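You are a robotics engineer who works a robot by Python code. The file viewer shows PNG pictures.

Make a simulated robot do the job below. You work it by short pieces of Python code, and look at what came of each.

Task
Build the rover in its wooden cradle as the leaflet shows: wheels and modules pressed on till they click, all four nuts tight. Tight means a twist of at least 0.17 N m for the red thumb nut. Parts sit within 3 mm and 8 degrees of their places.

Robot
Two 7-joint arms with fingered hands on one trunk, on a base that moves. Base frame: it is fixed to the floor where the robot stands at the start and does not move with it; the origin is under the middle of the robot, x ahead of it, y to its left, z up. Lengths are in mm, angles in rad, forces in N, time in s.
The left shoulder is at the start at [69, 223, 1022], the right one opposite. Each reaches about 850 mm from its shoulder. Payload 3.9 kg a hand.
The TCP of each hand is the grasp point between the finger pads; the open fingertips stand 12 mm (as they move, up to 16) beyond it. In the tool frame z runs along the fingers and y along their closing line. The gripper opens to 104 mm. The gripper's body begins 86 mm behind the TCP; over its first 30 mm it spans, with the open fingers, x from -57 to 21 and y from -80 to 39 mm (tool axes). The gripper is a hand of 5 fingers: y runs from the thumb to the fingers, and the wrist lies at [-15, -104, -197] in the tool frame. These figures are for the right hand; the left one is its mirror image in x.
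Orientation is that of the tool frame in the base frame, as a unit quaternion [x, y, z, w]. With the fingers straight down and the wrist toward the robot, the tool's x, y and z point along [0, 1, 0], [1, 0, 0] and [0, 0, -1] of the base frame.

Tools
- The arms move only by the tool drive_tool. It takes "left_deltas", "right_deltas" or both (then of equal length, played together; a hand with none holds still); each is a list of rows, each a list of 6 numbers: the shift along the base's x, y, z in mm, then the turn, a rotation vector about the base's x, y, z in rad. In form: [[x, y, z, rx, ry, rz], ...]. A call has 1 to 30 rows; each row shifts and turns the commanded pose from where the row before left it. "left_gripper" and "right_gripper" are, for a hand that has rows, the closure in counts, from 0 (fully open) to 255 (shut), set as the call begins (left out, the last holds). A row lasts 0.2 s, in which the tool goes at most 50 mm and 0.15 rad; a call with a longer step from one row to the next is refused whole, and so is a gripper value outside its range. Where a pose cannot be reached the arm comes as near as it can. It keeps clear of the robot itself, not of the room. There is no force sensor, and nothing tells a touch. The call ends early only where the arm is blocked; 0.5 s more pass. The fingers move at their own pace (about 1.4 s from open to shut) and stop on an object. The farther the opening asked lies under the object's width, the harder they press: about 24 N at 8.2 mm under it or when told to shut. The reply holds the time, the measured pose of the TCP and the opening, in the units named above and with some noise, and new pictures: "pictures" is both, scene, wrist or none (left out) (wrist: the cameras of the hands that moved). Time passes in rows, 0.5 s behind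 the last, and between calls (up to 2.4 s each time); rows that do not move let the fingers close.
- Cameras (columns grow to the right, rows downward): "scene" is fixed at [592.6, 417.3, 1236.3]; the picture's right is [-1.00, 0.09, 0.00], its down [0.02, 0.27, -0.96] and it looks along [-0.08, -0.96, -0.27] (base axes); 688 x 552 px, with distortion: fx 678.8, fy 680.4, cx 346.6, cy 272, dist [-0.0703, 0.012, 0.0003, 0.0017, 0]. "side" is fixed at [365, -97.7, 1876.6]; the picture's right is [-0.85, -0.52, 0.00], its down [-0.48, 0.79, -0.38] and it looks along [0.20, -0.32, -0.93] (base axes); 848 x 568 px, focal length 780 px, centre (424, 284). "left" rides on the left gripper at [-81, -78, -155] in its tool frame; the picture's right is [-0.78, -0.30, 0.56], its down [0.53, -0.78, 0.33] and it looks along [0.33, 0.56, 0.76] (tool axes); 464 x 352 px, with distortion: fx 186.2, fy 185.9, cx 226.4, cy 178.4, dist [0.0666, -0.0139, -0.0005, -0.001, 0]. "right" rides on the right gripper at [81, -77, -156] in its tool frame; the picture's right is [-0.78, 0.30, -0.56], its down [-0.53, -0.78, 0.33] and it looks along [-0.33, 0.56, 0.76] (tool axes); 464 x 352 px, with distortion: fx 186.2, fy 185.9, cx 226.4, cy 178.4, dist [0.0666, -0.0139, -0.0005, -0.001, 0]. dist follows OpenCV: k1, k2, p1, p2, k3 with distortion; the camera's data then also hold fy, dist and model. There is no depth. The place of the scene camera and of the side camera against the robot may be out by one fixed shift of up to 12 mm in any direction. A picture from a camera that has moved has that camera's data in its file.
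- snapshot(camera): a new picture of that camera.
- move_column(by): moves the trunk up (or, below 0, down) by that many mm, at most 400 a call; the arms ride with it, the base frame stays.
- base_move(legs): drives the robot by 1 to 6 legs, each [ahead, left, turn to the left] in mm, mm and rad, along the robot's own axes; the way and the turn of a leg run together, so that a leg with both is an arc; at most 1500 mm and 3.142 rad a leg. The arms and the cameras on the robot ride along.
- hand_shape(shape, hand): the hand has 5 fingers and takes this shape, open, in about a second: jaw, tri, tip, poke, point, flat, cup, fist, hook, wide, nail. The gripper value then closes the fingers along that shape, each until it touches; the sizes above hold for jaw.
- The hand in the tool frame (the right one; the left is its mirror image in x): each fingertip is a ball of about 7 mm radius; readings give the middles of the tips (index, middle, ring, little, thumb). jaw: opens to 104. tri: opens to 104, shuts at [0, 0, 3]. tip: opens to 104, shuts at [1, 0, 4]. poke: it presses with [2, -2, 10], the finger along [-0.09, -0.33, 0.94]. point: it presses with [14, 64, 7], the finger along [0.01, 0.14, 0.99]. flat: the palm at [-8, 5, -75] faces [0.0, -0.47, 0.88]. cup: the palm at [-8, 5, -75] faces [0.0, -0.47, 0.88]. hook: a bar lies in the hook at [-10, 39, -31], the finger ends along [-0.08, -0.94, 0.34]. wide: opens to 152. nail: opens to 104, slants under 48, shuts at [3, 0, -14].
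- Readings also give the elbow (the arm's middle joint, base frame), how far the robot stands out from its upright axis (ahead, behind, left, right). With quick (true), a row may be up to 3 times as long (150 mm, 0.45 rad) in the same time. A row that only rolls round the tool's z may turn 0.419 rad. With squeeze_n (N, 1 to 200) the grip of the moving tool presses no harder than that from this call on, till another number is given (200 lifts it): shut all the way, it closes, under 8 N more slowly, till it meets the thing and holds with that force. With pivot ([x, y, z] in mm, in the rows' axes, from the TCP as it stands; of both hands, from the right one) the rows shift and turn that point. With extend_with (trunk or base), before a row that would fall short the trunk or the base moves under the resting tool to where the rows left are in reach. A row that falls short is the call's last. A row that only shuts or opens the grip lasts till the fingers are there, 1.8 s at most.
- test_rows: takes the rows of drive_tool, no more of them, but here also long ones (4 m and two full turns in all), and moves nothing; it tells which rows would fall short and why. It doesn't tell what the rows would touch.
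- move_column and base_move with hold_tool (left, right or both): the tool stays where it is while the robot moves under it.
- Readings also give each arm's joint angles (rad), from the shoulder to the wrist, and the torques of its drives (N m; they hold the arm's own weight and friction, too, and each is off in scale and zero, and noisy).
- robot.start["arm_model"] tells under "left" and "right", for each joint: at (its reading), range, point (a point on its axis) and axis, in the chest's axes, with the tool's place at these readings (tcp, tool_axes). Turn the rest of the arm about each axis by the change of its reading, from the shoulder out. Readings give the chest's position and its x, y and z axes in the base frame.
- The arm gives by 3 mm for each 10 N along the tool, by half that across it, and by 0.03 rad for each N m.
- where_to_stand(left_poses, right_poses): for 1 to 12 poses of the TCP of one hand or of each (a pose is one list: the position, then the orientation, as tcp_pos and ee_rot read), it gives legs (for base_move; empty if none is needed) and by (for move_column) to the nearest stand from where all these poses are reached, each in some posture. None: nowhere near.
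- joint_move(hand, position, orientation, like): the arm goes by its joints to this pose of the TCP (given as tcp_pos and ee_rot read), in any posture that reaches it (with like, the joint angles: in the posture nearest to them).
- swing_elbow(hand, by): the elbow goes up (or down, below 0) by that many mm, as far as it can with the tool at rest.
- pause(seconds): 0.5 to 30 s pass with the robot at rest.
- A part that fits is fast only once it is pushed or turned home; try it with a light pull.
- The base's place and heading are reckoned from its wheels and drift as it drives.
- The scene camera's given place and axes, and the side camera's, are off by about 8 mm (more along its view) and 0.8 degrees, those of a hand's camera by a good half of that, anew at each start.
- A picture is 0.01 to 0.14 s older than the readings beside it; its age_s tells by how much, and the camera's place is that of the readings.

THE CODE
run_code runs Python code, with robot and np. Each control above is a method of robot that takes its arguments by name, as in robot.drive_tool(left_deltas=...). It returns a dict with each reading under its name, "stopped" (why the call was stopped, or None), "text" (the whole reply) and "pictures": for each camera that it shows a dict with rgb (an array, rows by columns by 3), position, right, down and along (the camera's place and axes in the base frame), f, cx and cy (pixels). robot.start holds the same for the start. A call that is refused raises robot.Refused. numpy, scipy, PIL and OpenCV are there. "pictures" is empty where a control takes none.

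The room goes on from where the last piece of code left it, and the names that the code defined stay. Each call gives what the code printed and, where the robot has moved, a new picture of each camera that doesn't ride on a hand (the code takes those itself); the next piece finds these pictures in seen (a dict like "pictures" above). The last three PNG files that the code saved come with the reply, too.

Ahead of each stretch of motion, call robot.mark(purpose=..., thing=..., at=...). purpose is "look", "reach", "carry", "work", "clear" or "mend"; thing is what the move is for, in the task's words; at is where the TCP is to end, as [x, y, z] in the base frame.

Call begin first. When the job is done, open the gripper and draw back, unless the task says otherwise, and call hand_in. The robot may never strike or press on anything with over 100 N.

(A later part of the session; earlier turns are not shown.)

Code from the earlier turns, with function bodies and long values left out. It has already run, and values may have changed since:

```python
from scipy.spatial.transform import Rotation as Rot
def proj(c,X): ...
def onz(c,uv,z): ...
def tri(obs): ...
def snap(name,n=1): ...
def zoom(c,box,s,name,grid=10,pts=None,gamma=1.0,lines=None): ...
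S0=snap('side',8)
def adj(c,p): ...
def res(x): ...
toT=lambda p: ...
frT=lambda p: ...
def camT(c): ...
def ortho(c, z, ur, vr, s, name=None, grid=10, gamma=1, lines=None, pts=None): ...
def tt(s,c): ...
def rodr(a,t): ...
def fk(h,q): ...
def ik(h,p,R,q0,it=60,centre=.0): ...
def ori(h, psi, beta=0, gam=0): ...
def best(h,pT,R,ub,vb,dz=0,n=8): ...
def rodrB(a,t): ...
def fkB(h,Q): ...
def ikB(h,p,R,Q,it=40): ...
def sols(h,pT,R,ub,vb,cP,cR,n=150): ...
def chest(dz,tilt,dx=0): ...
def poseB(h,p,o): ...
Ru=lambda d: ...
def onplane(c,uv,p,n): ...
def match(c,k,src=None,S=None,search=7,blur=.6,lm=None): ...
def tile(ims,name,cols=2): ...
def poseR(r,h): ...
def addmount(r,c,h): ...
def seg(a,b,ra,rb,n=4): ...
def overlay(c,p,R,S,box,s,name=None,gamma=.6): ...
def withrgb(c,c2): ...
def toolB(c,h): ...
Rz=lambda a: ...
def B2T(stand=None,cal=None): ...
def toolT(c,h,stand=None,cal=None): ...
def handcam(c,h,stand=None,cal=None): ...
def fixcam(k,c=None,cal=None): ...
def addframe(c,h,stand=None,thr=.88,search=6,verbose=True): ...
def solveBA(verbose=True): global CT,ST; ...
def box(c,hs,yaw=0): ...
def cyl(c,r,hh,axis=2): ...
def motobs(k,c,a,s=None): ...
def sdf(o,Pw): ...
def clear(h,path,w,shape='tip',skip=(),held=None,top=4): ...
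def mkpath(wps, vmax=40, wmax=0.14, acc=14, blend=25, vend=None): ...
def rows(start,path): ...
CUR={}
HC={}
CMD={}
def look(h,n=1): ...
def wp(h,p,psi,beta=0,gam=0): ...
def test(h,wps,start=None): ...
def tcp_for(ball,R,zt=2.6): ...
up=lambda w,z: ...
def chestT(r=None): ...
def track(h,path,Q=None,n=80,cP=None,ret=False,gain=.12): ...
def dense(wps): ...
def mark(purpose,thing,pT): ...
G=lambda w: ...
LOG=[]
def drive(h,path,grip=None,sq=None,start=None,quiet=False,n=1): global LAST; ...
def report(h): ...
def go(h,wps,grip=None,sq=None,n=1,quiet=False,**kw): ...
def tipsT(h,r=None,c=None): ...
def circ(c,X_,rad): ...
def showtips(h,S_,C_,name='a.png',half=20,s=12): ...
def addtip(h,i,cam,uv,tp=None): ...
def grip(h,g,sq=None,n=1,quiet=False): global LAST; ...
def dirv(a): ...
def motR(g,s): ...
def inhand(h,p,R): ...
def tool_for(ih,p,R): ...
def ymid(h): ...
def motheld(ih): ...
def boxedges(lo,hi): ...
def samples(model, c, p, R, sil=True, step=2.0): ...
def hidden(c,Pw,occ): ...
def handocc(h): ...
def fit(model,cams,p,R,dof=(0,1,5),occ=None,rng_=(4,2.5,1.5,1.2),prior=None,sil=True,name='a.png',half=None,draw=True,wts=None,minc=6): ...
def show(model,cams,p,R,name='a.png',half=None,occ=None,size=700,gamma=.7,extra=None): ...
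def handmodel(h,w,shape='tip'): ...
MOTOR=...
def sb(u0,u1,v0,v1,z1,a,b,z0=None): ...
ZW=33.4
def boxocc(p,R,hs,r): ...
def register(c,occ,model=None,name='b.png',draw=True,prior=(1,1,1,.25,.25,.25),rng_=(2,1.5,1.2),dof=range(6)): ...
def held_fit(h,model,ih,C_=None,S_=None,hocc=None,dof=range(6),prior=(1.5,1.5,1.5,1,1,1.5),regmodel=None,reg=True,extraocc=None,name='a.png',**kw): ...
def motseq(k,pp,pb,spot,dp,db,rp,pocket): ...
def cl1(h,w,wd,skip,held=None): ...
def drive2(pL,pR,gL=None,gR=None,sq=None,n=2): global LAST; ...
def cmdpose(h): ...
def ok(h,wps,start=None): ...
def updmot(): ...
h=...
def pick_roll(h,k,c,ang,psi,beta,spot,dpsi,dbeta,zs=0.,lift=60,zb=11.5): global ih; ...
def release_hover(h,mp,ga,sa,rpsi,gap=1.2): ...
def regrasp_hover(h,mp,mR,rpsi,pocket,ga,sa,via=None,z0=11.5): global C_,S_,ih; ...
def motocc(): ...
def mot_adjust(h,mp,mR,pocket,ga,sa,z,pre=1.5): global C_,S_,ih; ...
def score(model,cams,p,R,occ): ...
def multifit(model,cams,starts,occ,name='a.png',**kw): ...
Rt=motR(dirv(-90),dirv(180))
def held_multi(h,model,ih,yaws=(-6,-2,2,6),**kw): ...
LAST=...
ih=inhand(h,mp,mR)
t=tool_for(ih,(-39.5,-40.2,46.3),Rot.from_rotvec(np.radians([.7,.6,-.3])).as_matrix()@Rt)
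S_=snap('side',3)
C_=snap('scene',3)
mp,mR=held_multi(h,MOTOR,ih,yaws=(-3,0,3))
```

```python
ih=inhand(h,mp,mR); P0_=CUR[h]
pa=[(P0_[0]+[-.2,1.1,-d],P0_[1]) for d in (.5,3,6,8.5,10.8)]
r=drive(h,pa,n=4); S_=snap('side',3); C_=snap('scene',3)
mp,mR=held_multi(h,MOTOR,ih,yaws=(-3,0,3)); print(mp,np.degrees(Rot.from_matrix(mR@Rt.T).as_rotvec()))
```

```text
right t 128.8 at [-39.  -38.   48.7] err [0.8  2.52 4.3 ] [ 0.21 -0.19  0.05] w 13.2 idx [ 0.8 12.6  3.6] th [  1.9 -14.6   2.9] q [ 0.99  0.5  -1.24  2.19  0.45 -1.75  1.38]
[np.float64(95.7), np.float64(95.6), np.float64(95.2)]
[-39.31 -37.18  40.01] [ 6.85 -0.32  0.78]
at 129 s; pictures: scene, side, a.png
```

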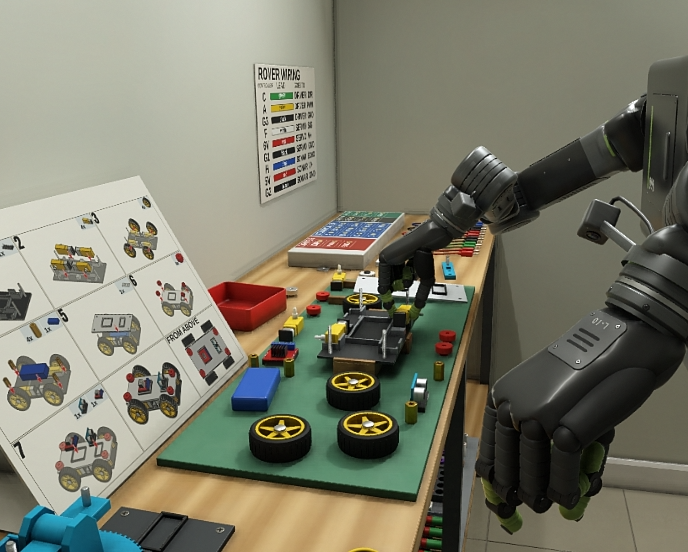

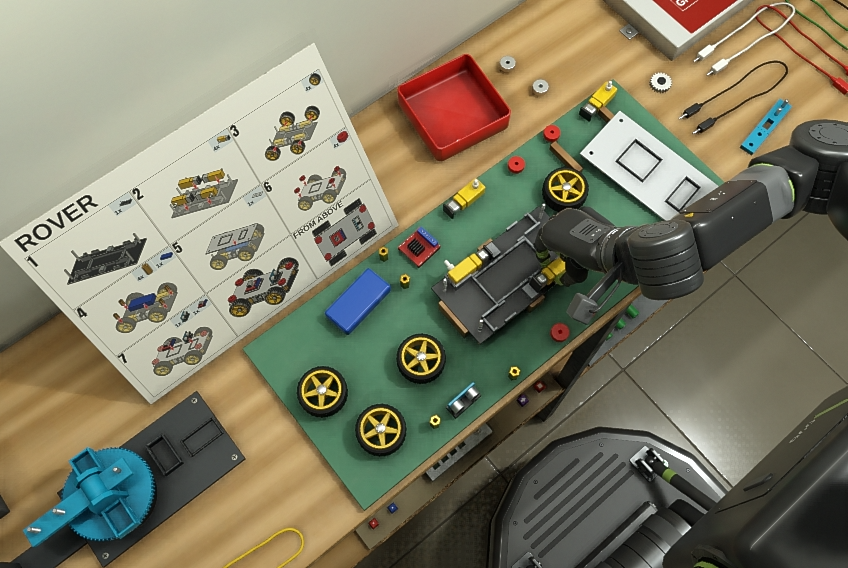

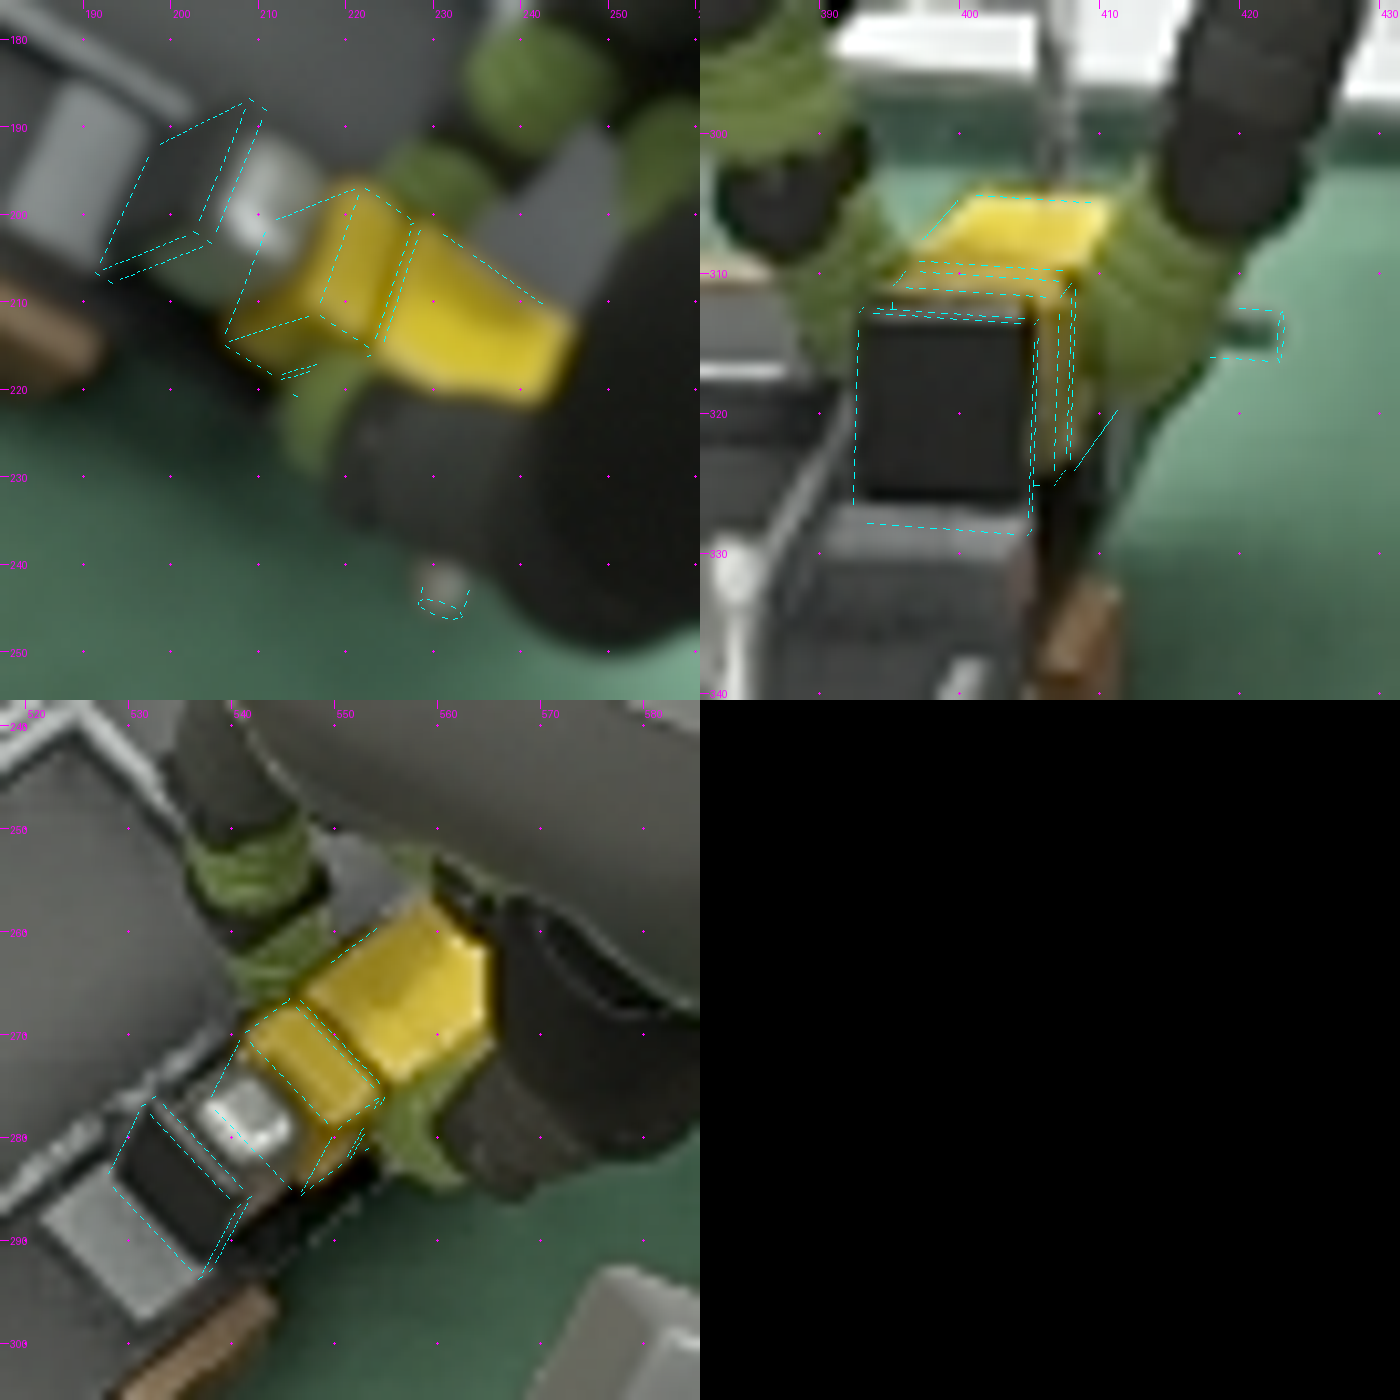

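```python
def rel(h,ds,grip=None,sq=None,n=3,quiet=False,rot=None):
    # rows given as shifts in the bench frame, from the commanded pose
    global LAST
    A,b=B2T(); rw=[[float(x) for x in np.r_[A.T@np.array(d[:3],float),A.T@np.radians(d[3:6]) if len(d)>3 else np.zeros(3)]] for d in ds]
    kw={h+'_deltas':rw}
    if grip is not None: kw[h+'_gripper']=int(grip)
    if sq is not None: kw['squeeze_n']=sq
    r=robot.drive_tool(**kw); LAST=r
    if r['stopped']: print('STOPPED',r['stopped'])
    p,R=CMD[h]
    for d in ds:
        p=p+np.array(d[:3],float)
        if len(d)>3: R=Rot.from_rotvec(np.radians(d[3:6])).as_matrix()@R
    CMD[h]=(p,R); look(h,n); addmount(r,HC[h],h); LOG.append((h,CMD[h],CUR[h],r))
    if not quiet: report(h)
    return r
mark('mend','motor',CUR[h][0]+[0,-3.8,-4])
ih=inhand(h,mp,mR)
r=rel(h,[(0,-.5,4),(0,-.9,.5),(0,0,0),(0,0,-2),(0,0,-2.5)],n=4); S_=snap('side',3); C_=snap('scene',3)
mp,mR=multifit(MOTOR,[handcam(HC[h],h),fixcam('C',C_),fixcam('S',S_)],[(CUR[h][0]+CUR[h][1]@ih[0],Ru(a)@Rt) for a in (0,3,7)],handocc(h),dof=range(6),sil=False,prior=(3,3,3,4,4,5),rng_=(3,2,1.5,1.2)); print(mp,np.degrees(Rot.from_matrix(mR@Rt.T).as_rotvec()))
```

```text
right t 130.1 at [-39.8 -40.3  48.2] err [0.02 1.63 3.86] [ 0.16 -0.12  0.02] w 13.2 idx [ 0.8 12.6  3.6] th [  1.9 -14.6   2.9] q [ 0.99  0.5  -1.24  2.19  0.44 -1.75  1.38]
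[np.float64(93.3), np.float64(93.1), np.float64(93.1)]
[-38.78 -39.12  39.59] [ 6.35 -0.6   0.3 ]
at 130 s; pictures: scene, side, a.png
```

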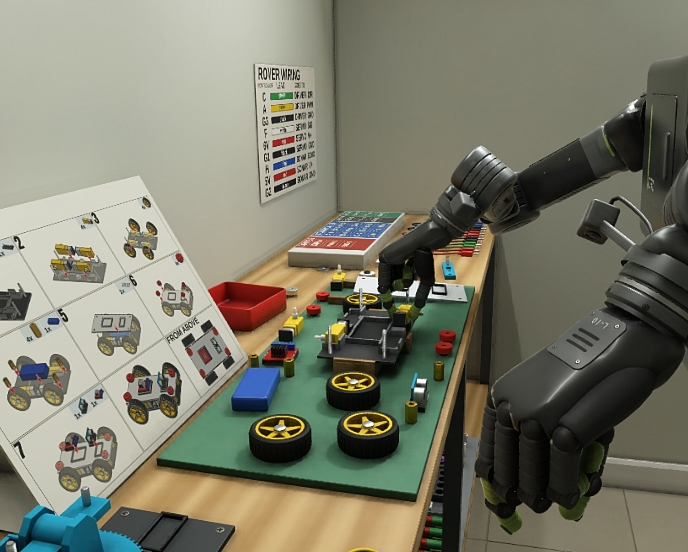

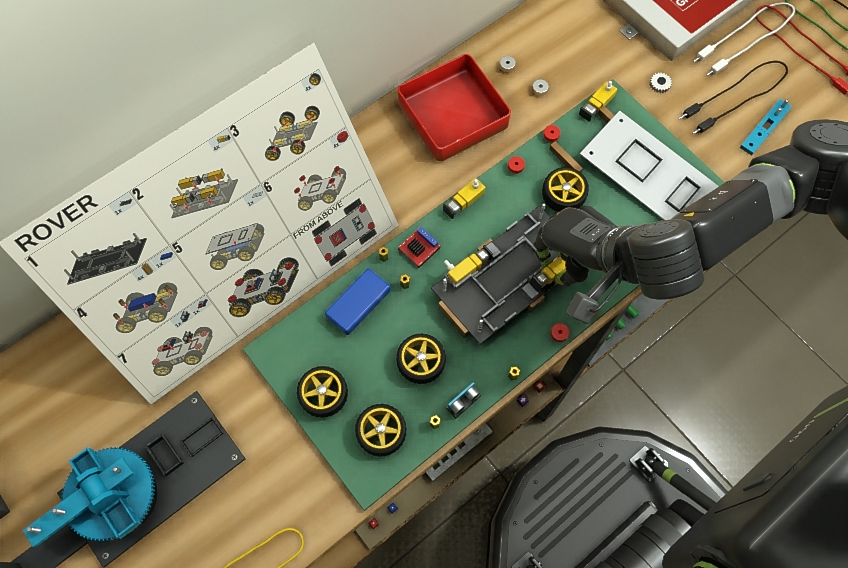

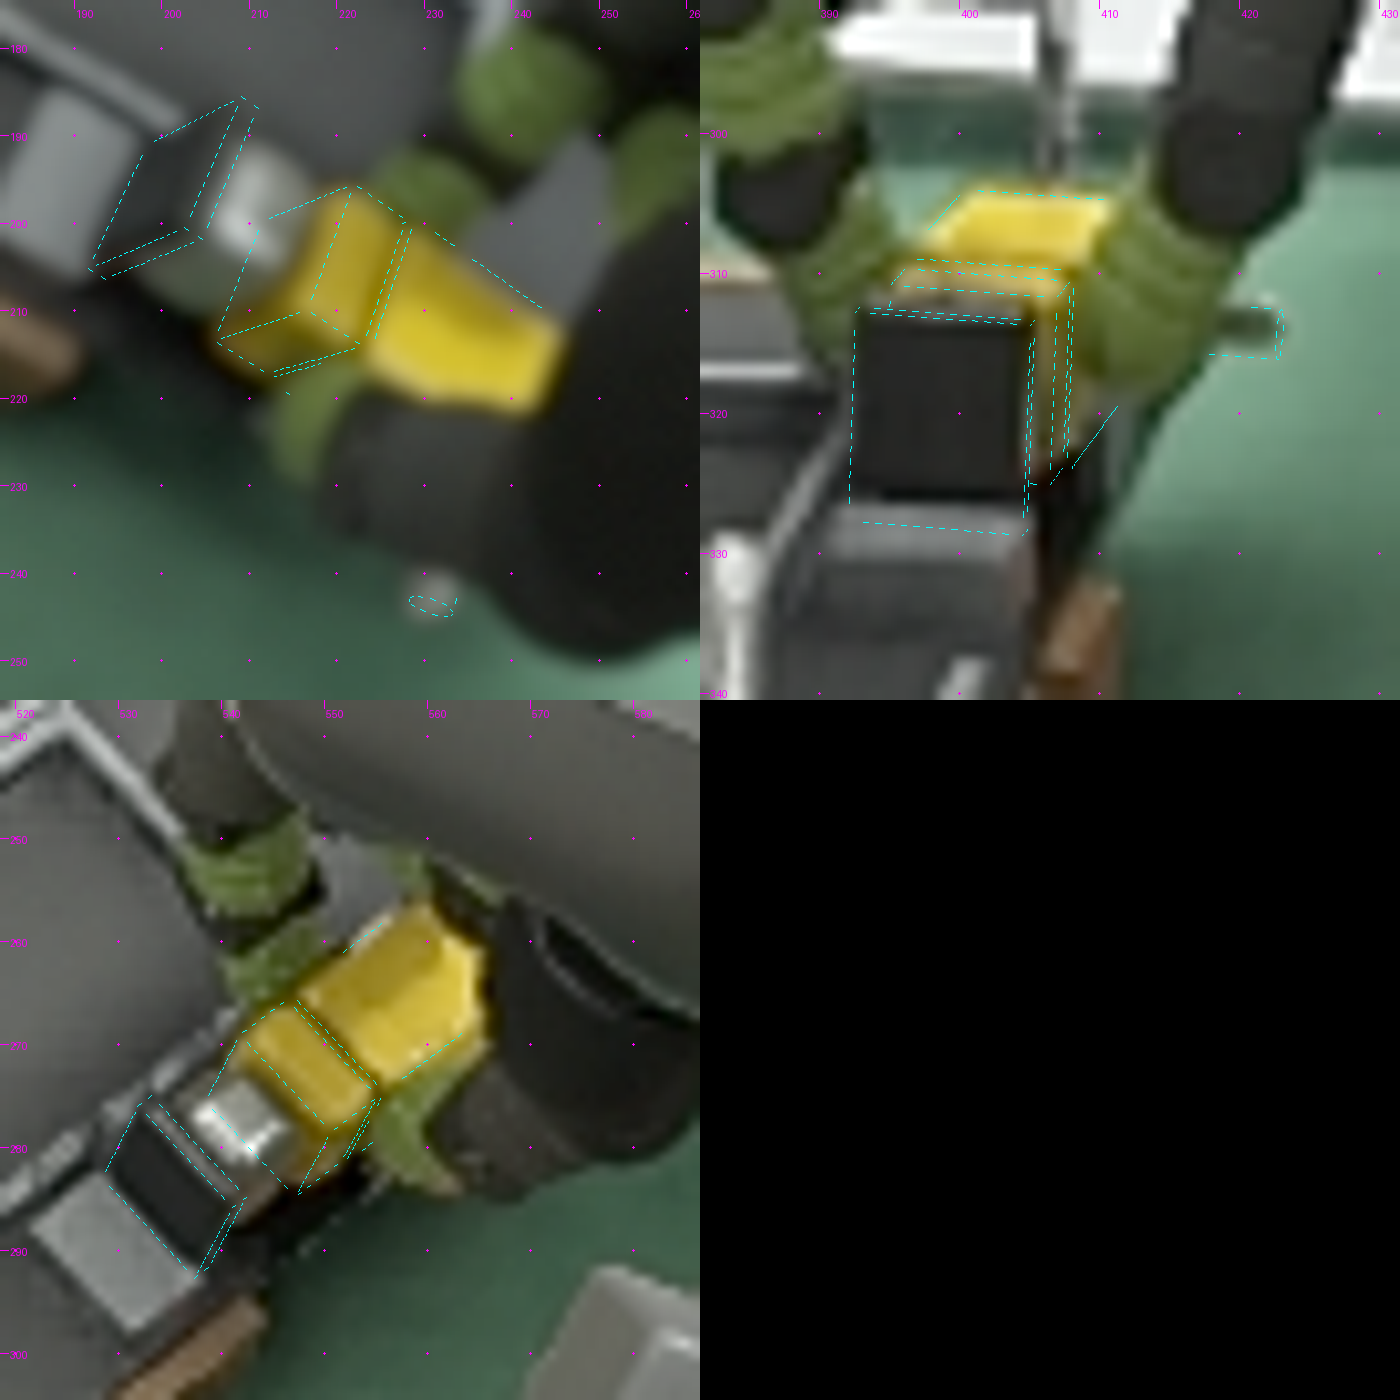

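```python
ih=inhand(h,mp,mR)
r=rel(h,[(0,-.7,3),(0,-1.0,.5),(0,0,0),(0,0,-1.5),(0,0,-1.5)],n=4); S_=snap('side',3); C_=snap('scene',3)
mp,mR=multifit(MOTOR,[handcam(HC[h],h),fixcam('C',C_),fixcam('S',S_)],[(CUR[h][0]+CUR[h][1]@ih[0],Ru(a)@Rt) for a in (0,3,7)],handocc(h),dof=range(6),sil=False,prior=(3,3,3,4,4,5),rng_=(3,2,1.5,1.2)); print(mp,np.degrees(Rot.from_matrix(mR@Rt.T).as_rotvec()))
```

```text
right t 131.4 at [-38.3 -41.8  48.3] err [1.56 1.86 3.49] [ 0.19 -0.17  0.19] w 13.2 idx [ 0.8 12.6  3.6] th [  1.9 -14.6   2.9] q [ 0.98  0.51 -1.23  2.2   0.45 -1.75  1.38]
[np.float64(95.6), np.float64(95.6), np.float64(95.5)]
[-39.53 -39.13  41.33] [ 8.17 -0.02  0.13]
at 131 s; pictures: scene, side, a.png
```

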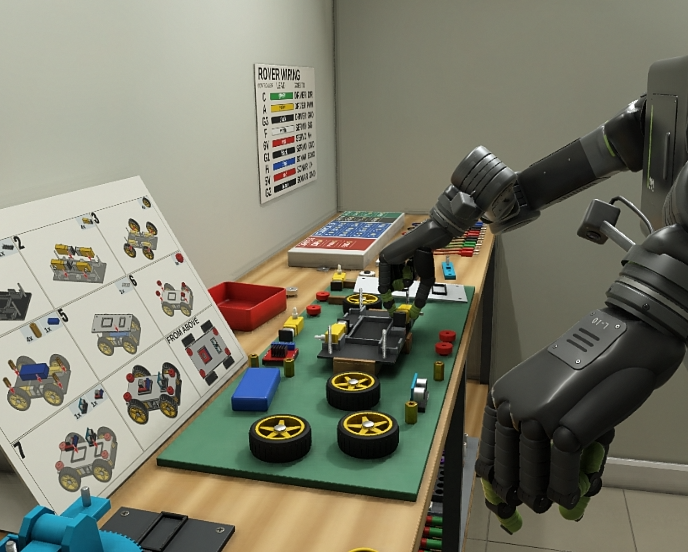

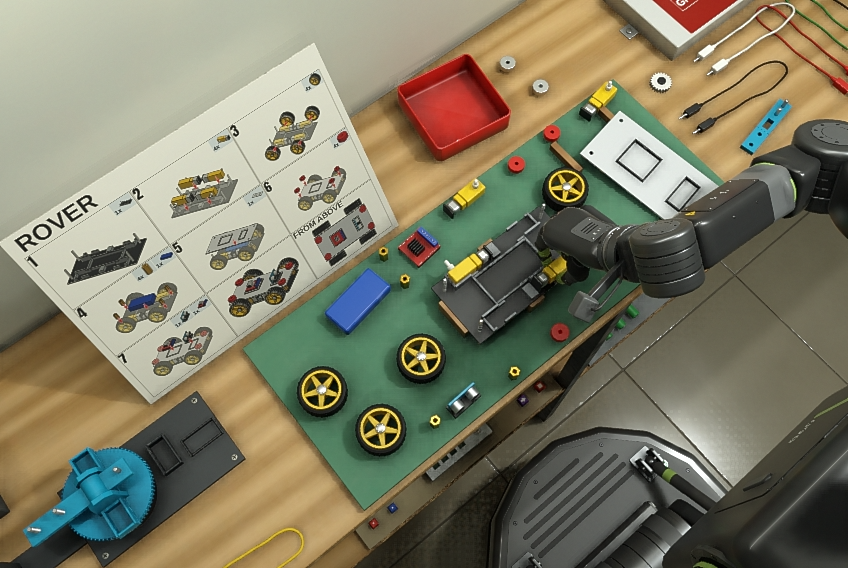

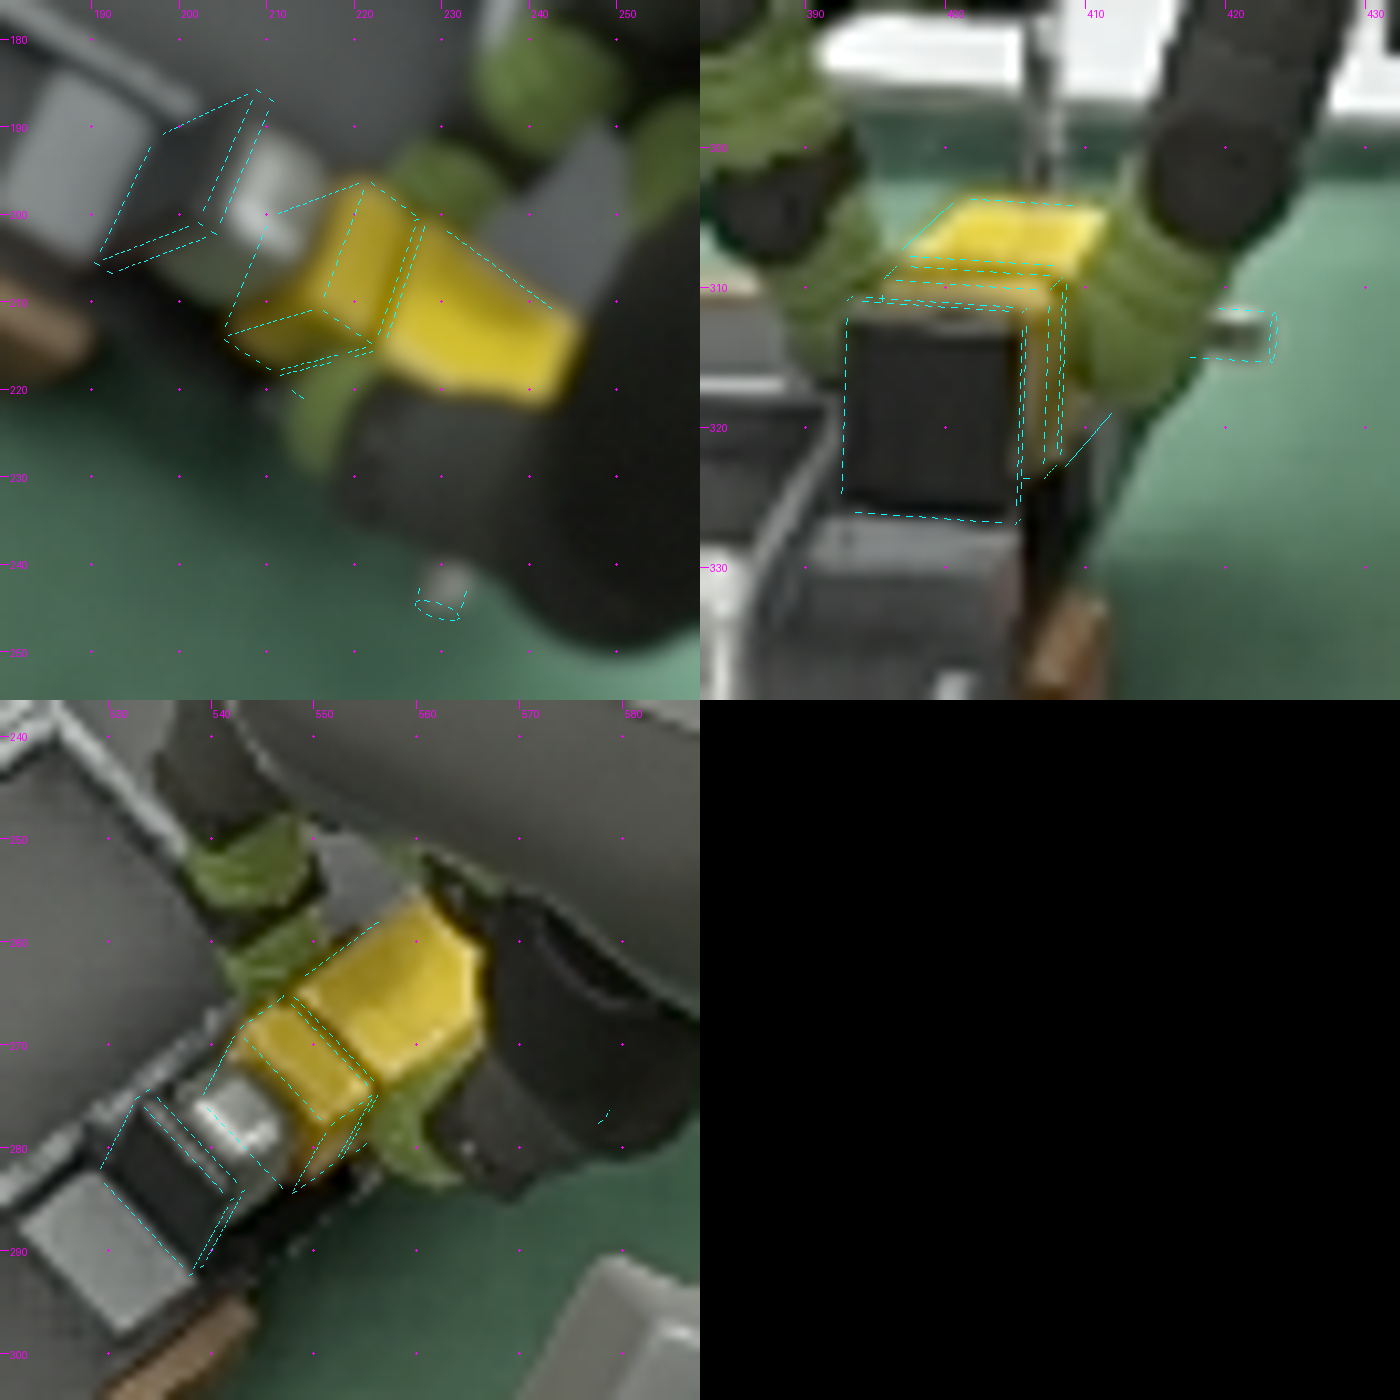

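```python
S_=snap('side',6); C_=snap('scene',6); look(h,6)
blk=np.array([[-29.4,-6.6,ZW],[-49.2,-6.6,ZW],[-49.2,6.6,ZW],[-29.4,6.6,ZW],[-29.4,-6.6,ZW]])
def zz(c,X_,half,s,lines=(),gamma=.55,grid=5):
    uv=proj(c,X_)[0]; x0,y0=int(uv[0]-half),int(uv[1]-half); return zoom(c,(x0,y0,x0+2*half,y0+2*half),s,None,grid=grid,gamma=gamma,lines=[proj(c,L) for L in lines])
X_=np.array([-39.3,-10,38.])
tile([zz(fixcam('S',S_),X_,17,20,[blk]),zz(fixcam('S',S0),X_,17,20,[blk]),zz(fixcam('C',C_),X_,17,20,[blk]),zz(handcam(HC[h],h),X_,22,15.5,[blk])],'a.png')
for x in LOG[-5:]: print(x[3]['right_joint torques'],(x[2][0]-x[1][0]).round(1))
```

```text
[10.54, 0.65, 5.16, 3.28, -0.62, 0.21, -0.04] [-0.6 -1.1 -2.5]
[10.51, 1.33, 4.97, 3.94, -0.76, 0.17, -0.04] [ 0.6 -1.1 -0.3]
[8.39, 1.42, 3.56, 2.0, -0.13, 0.13, -0.14] [0.8 2.5 4.3]
[8.26, 1.53, 3.74, 2.8, -0.26, 0.06, -0.13] [0.  1.6 3.9]
[8.36, 2.52, 3.67, 2.64, -0.25, -0.21, -0.15] [1.6 1.9 3.5]
at 131 s; pictures: a.png
```

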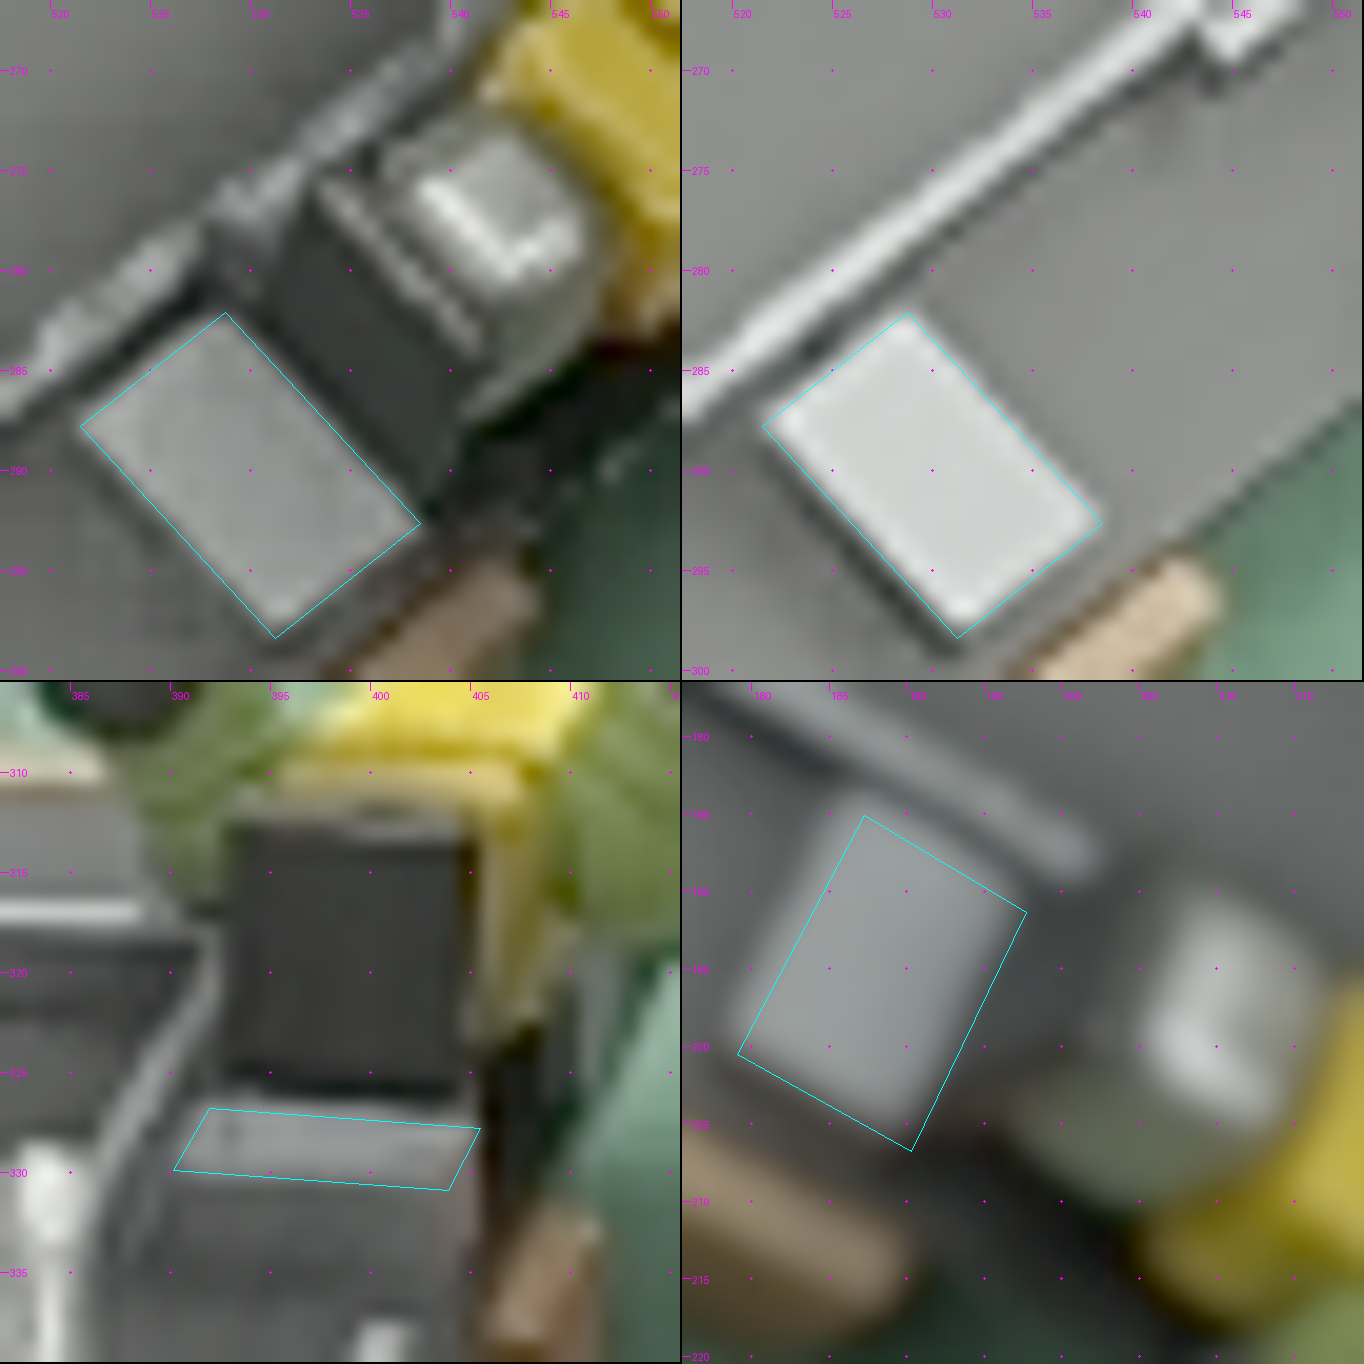

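```python
print(tt((533.0,276.1),(392.7,312.3)),tt((541.2,284.8),(405.0,313.1)))
Sc=fixcam('S',S_); Cc=fixcam('C',C_)
tile([zz(Sc,np.array([-39.3,-45,45.]),24,14),zz(Cc,np.array([-39.3,-45,45.]),20,17)],'a.png')
```

```text
(array([-30.53,  -9.06,  54.6 ]), [[-0.3, -0.3], [0.4, 0.1]]) (array([-47.58,  -9.2 ,  54.7 ]), [[0.1, 0.1], [-0.2, -0.0]])
at 131 s; pictures: a.png
```

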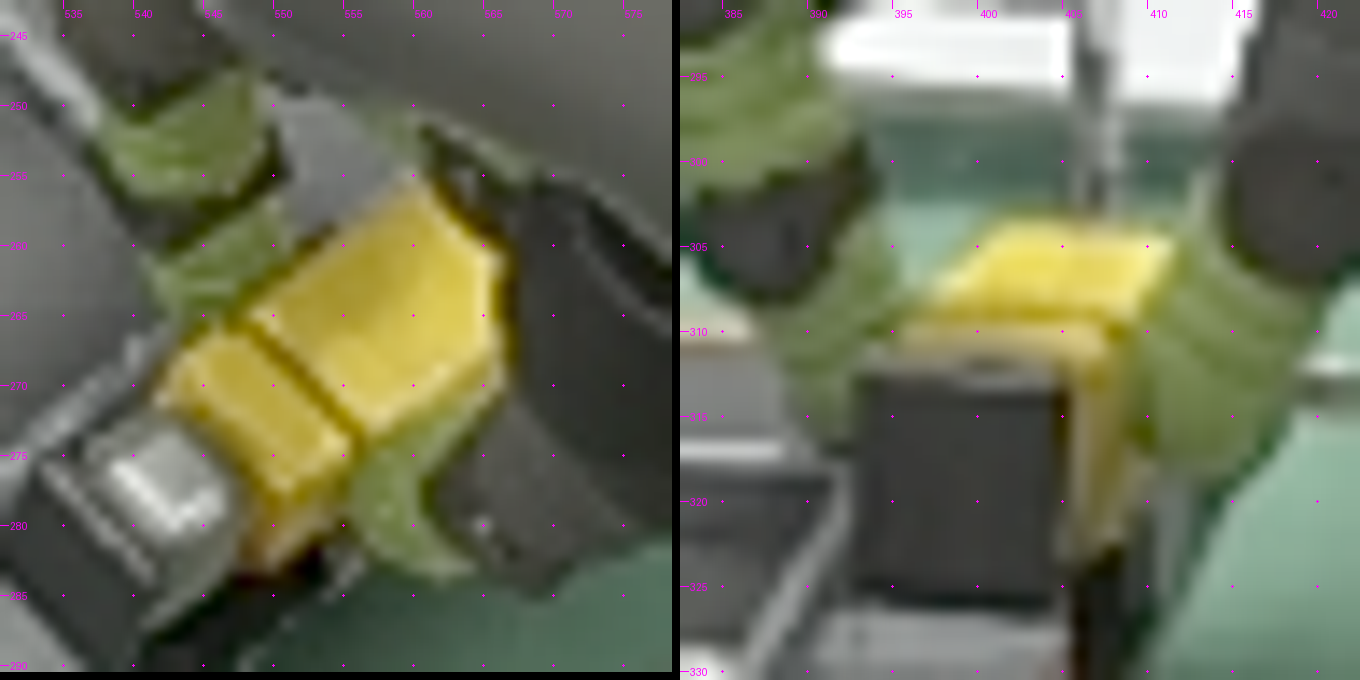

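```python
r=rel(h,[(0,-.8,1.0),(0,-.8,0),(0,0,0),(0,0,-1.0)],n=4); S_=snap('side',3); C_=snap('scene',3); print(r['right_joint torques'])
Sc=fixcam('S',S_); Cc=fixcam('C',C_)
tile([zz(Sc,np.array([-39.3,-35,45.]),28,12),zz(Cc,np.array([-39.3,-35,45.]),20,17)],'a.png')
```

```text
right t 132.4 at [-38.6 -44.1  47.3] err [1.2  1.17 2.4 ] [ 0.12 -0.11  0.08] w 13.2 idx [ 1.6 13.9  4.7] th [  1.7 -14.3   3.3] q [ 0.98  0.51 -1.24  2.2   0.45 -1.74  1.38]
[9.91, 2.82, 4.64, 3.28, -0.61, -0.38, -0.16]
at 132 s; pictures: scene, side, a.png
```

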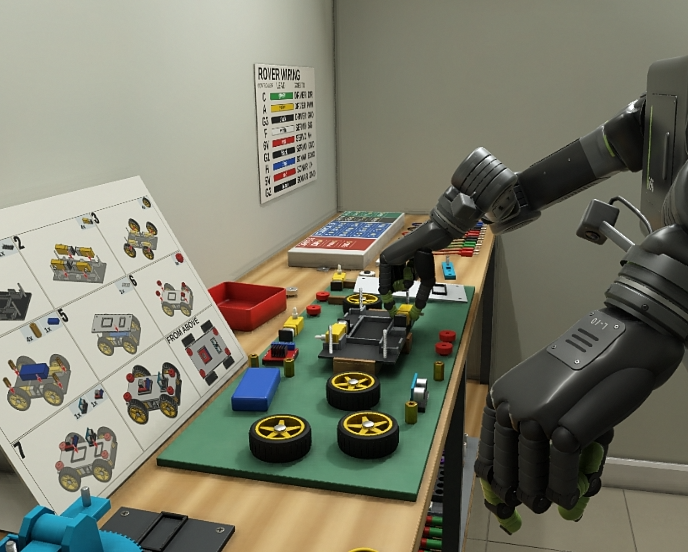

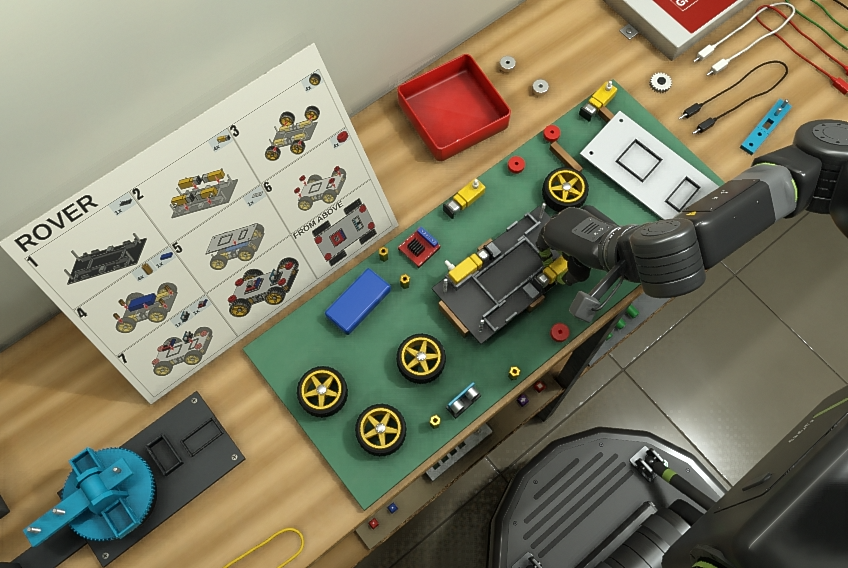

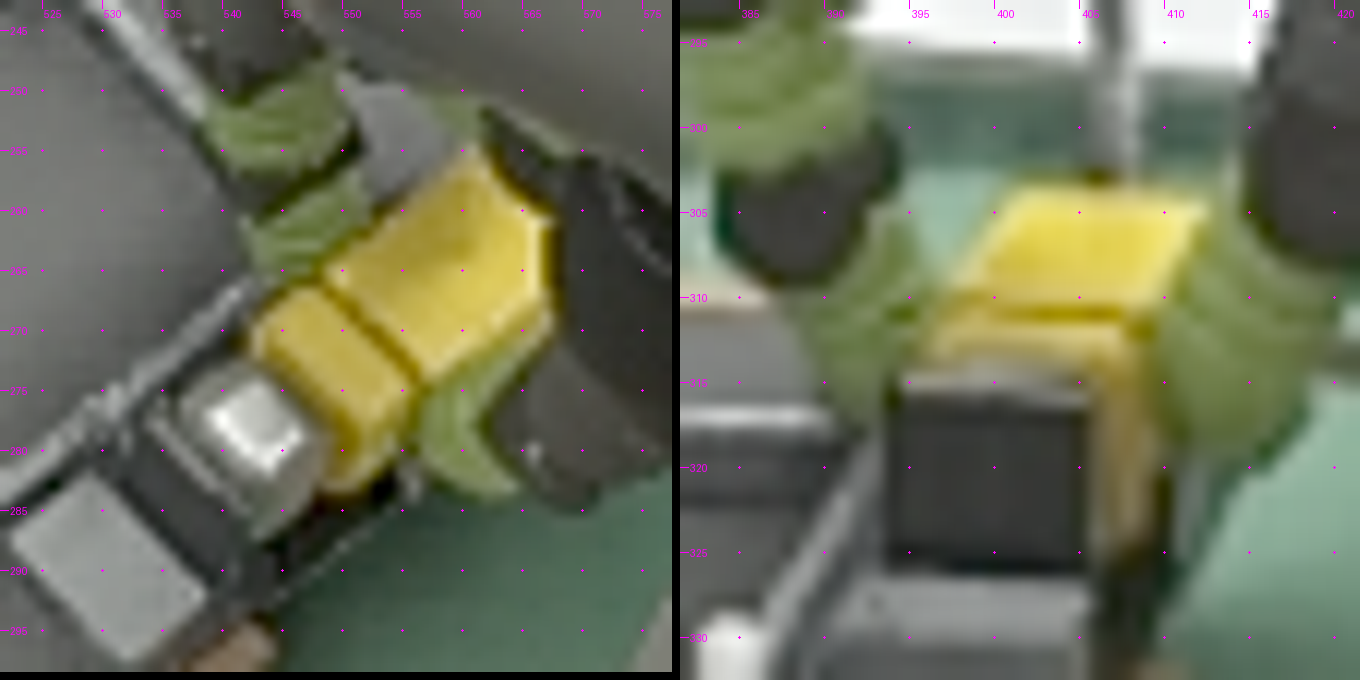

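```python
mark('work','motor',CUR[h][0]+[0,1,-2])
r=rel(h,[(0,1.2,0),(0,.6,-1.5)],n=4); S_=snap('side',3); C_=snap('scene',3); print(r['right_joint torques'])
Sc=fixcam('S',S_); Cc=fixcam('C',C_)
tile([zz(Sc,np.array([-39.3,-35,45.]),28,12),zz(Cc,np.array([-39.3,-35,45.]),20,17)],'a.png')
```

```text
right t 133.1 at [-39.9 -43.   44.1] err [-0.06  0.43  0.77] [ 0.11 -0.15 -0.05] w 13.2 idx [ 0.2 13.2  4. ] th [  0.9 -15.2   3.3] q [ 0.98  0.51 -1.24  2.2   0.44 -1.75  1.38]
[8.31, 1.05, 3.66, 3.23, -0.2, -0.04, -0.07]
at 133 s; pictures: scene, side, a.png
```

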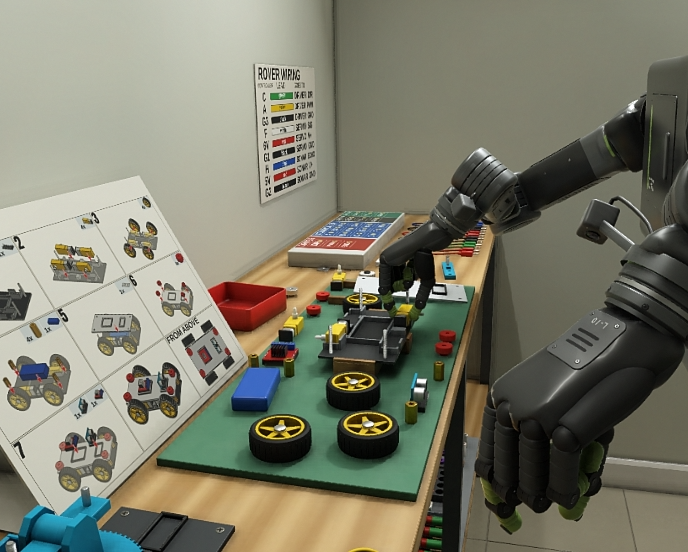

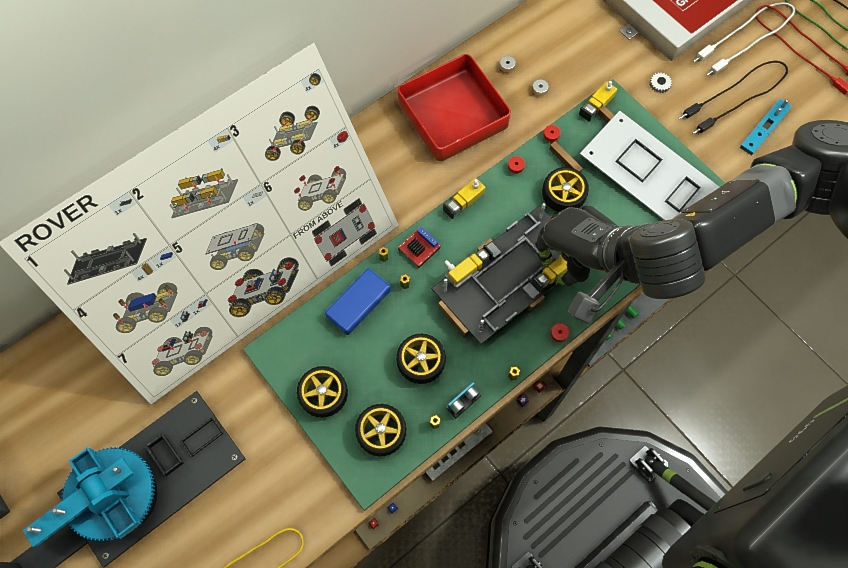

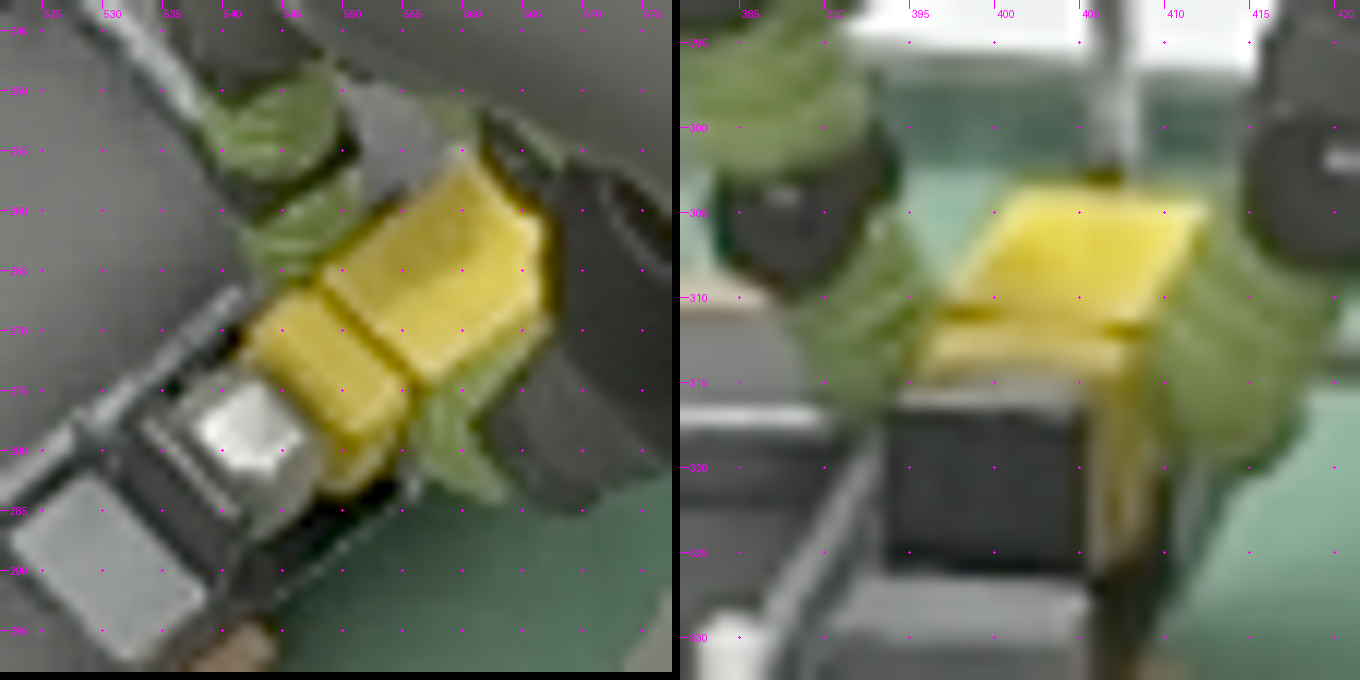

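```python
mark('clear','motor',CUR[h][0]+[0,0,5])
r=grip(h,G(27),sq=8)
motobs('Mnr',(-39.3,-41.4,36.2),-90,180)
w0=up(CUR[h],55)
for args in (('M3',99.6,44,(-85,-160),60,-45,-30,(39,-40)),('M3',99.6,44,(-90,-160),85,-45,-5,(39,-40)),('M3',99.6,44,(-85,-155),30,-45,-60,(39,-40)),('M3',99.6,44,(-85,-155),30,-45,120,(-39,40)),
             ('M2',93.7,43,(-85,-155),30,-47,120,(-39,40)),('M2',93.7,43,(-85,-160),60,-47,-30,(39,-40)),('M2',93.7,43,(-90,-160),85,-47,-5,(39,-40))):
    g,d,rg,pl,seq=motseq(*args); print(args,'\n  ',test('right',[w0]+seq).split('\n')[0][:170]); print('  ',track('right',dense([CUR[h],w0]+seq),Q=LAST['right_joint angles']))
```

```text
right t 134.6 at [-39.2 -41.7  43.2] err [ 0.65  1.78 -0.19] [ 0.1  -0.03  0.21] w 29.4 idx [ 0.3 21.9  3.7] th [  0.2 -20.9   3.6] q [ 0.98  0.51 -1.24  2.19  0.44 -1.74  1.38]
('M3', 99.6, 44, (-85, -160), 60, -45, -30, (39, -40)) 
   every row is in reach
   margin 0.04 err 0.0 elbowz>=170 q0 [ 0.98  0.51 -1.24  2.19  0.44 -1.74  1.38] qend [ 1.7   0.49 -1.73  1.94  0.96 -1.38  1.55]
('M3', 99.6, 44, (-90, -160), 85, -45, -5, (39, -40)) 
   right hand would fall short: row 10 (row 10: joint 4 at its end (1 is at the shoulder); short by 11.0 mm and 0.0 rad; another posture of the arm reaches the last pose; wi
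   margin 0.00 err 1.1 elbowz>=170 q0 [ 0.98  0.51 -1.24  2.19  0.44 -1.74  1.38] qend [ 1.54  0.5  -1.54  1.94  0.88 -1.51  1.46]
('M3', 99.6, 44, (-85, -155), 30, -45, -60, (39, -40)) 
   every row is in reach
   margin 0.00 err 18.4 elbowz>=170 q0 [ 0.98  0.51 -1.24  2.19  0.44 -1.74  1.38] qend [ 1.76  0.48 -1.8   1.94  0.99 -1.34  1.58]
('M3', 99.6, 44, (-85, -155), 30, -45, 120, (-39, 40)) 
   every row is in reach
   margin 0.24 err 0.0 elbowz>=170 q0 [ 0.98  0.51 -1.24  2.19  0.44 -1.74  1.38] qend [ 1.63  0.25 -1.64  2.03  0.94 -1.64  1.79]
('M2', 93.7, 43, (-85, -155), 30, -47, 120, (-39, 40)) 
   every row is in reach
   margin 0.24 err 0.0 elbowz>=170 q0 [ 0.98  0.51 -1.24  2.19  0.44 -1.74  1.38] qend [ 1.63  0.25 -1.64  2.03  0.94 -1.64  1.79]
('M2', 93.7, 43, (-85, -160), 60, -47, -30, (39, -40)) 
   every row is in reach
   margin 0.06 err 0.0 elbowz>=170 q0 [ 0.98  0.51 -1.24  2.19  0.44 -1.74  1.38] qend [ 1.71  0.49 -1.74  1.94  0.97 -1.37  1.56]
('M2', 93.7, 43, (-90, -160), 85, -47, -5, (39, -40)) 
   right hand would fall short: row 10 (row 10: joint 4 at its end (1 is at the shoulder); short by 11.0 mm and 0.0 rad; another posture of the arm reaches the last pose; wi
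   margin 0.00 err 1.1 elbowz>=170 q0 [ 0.98  0.51 -1.24  2.19  0.44 -1.74  1.38] qend [ 1.55  0.5  -1.55  1.94  0.88 -1.5   1.46]
at 135 s; pictures: scene, side
```

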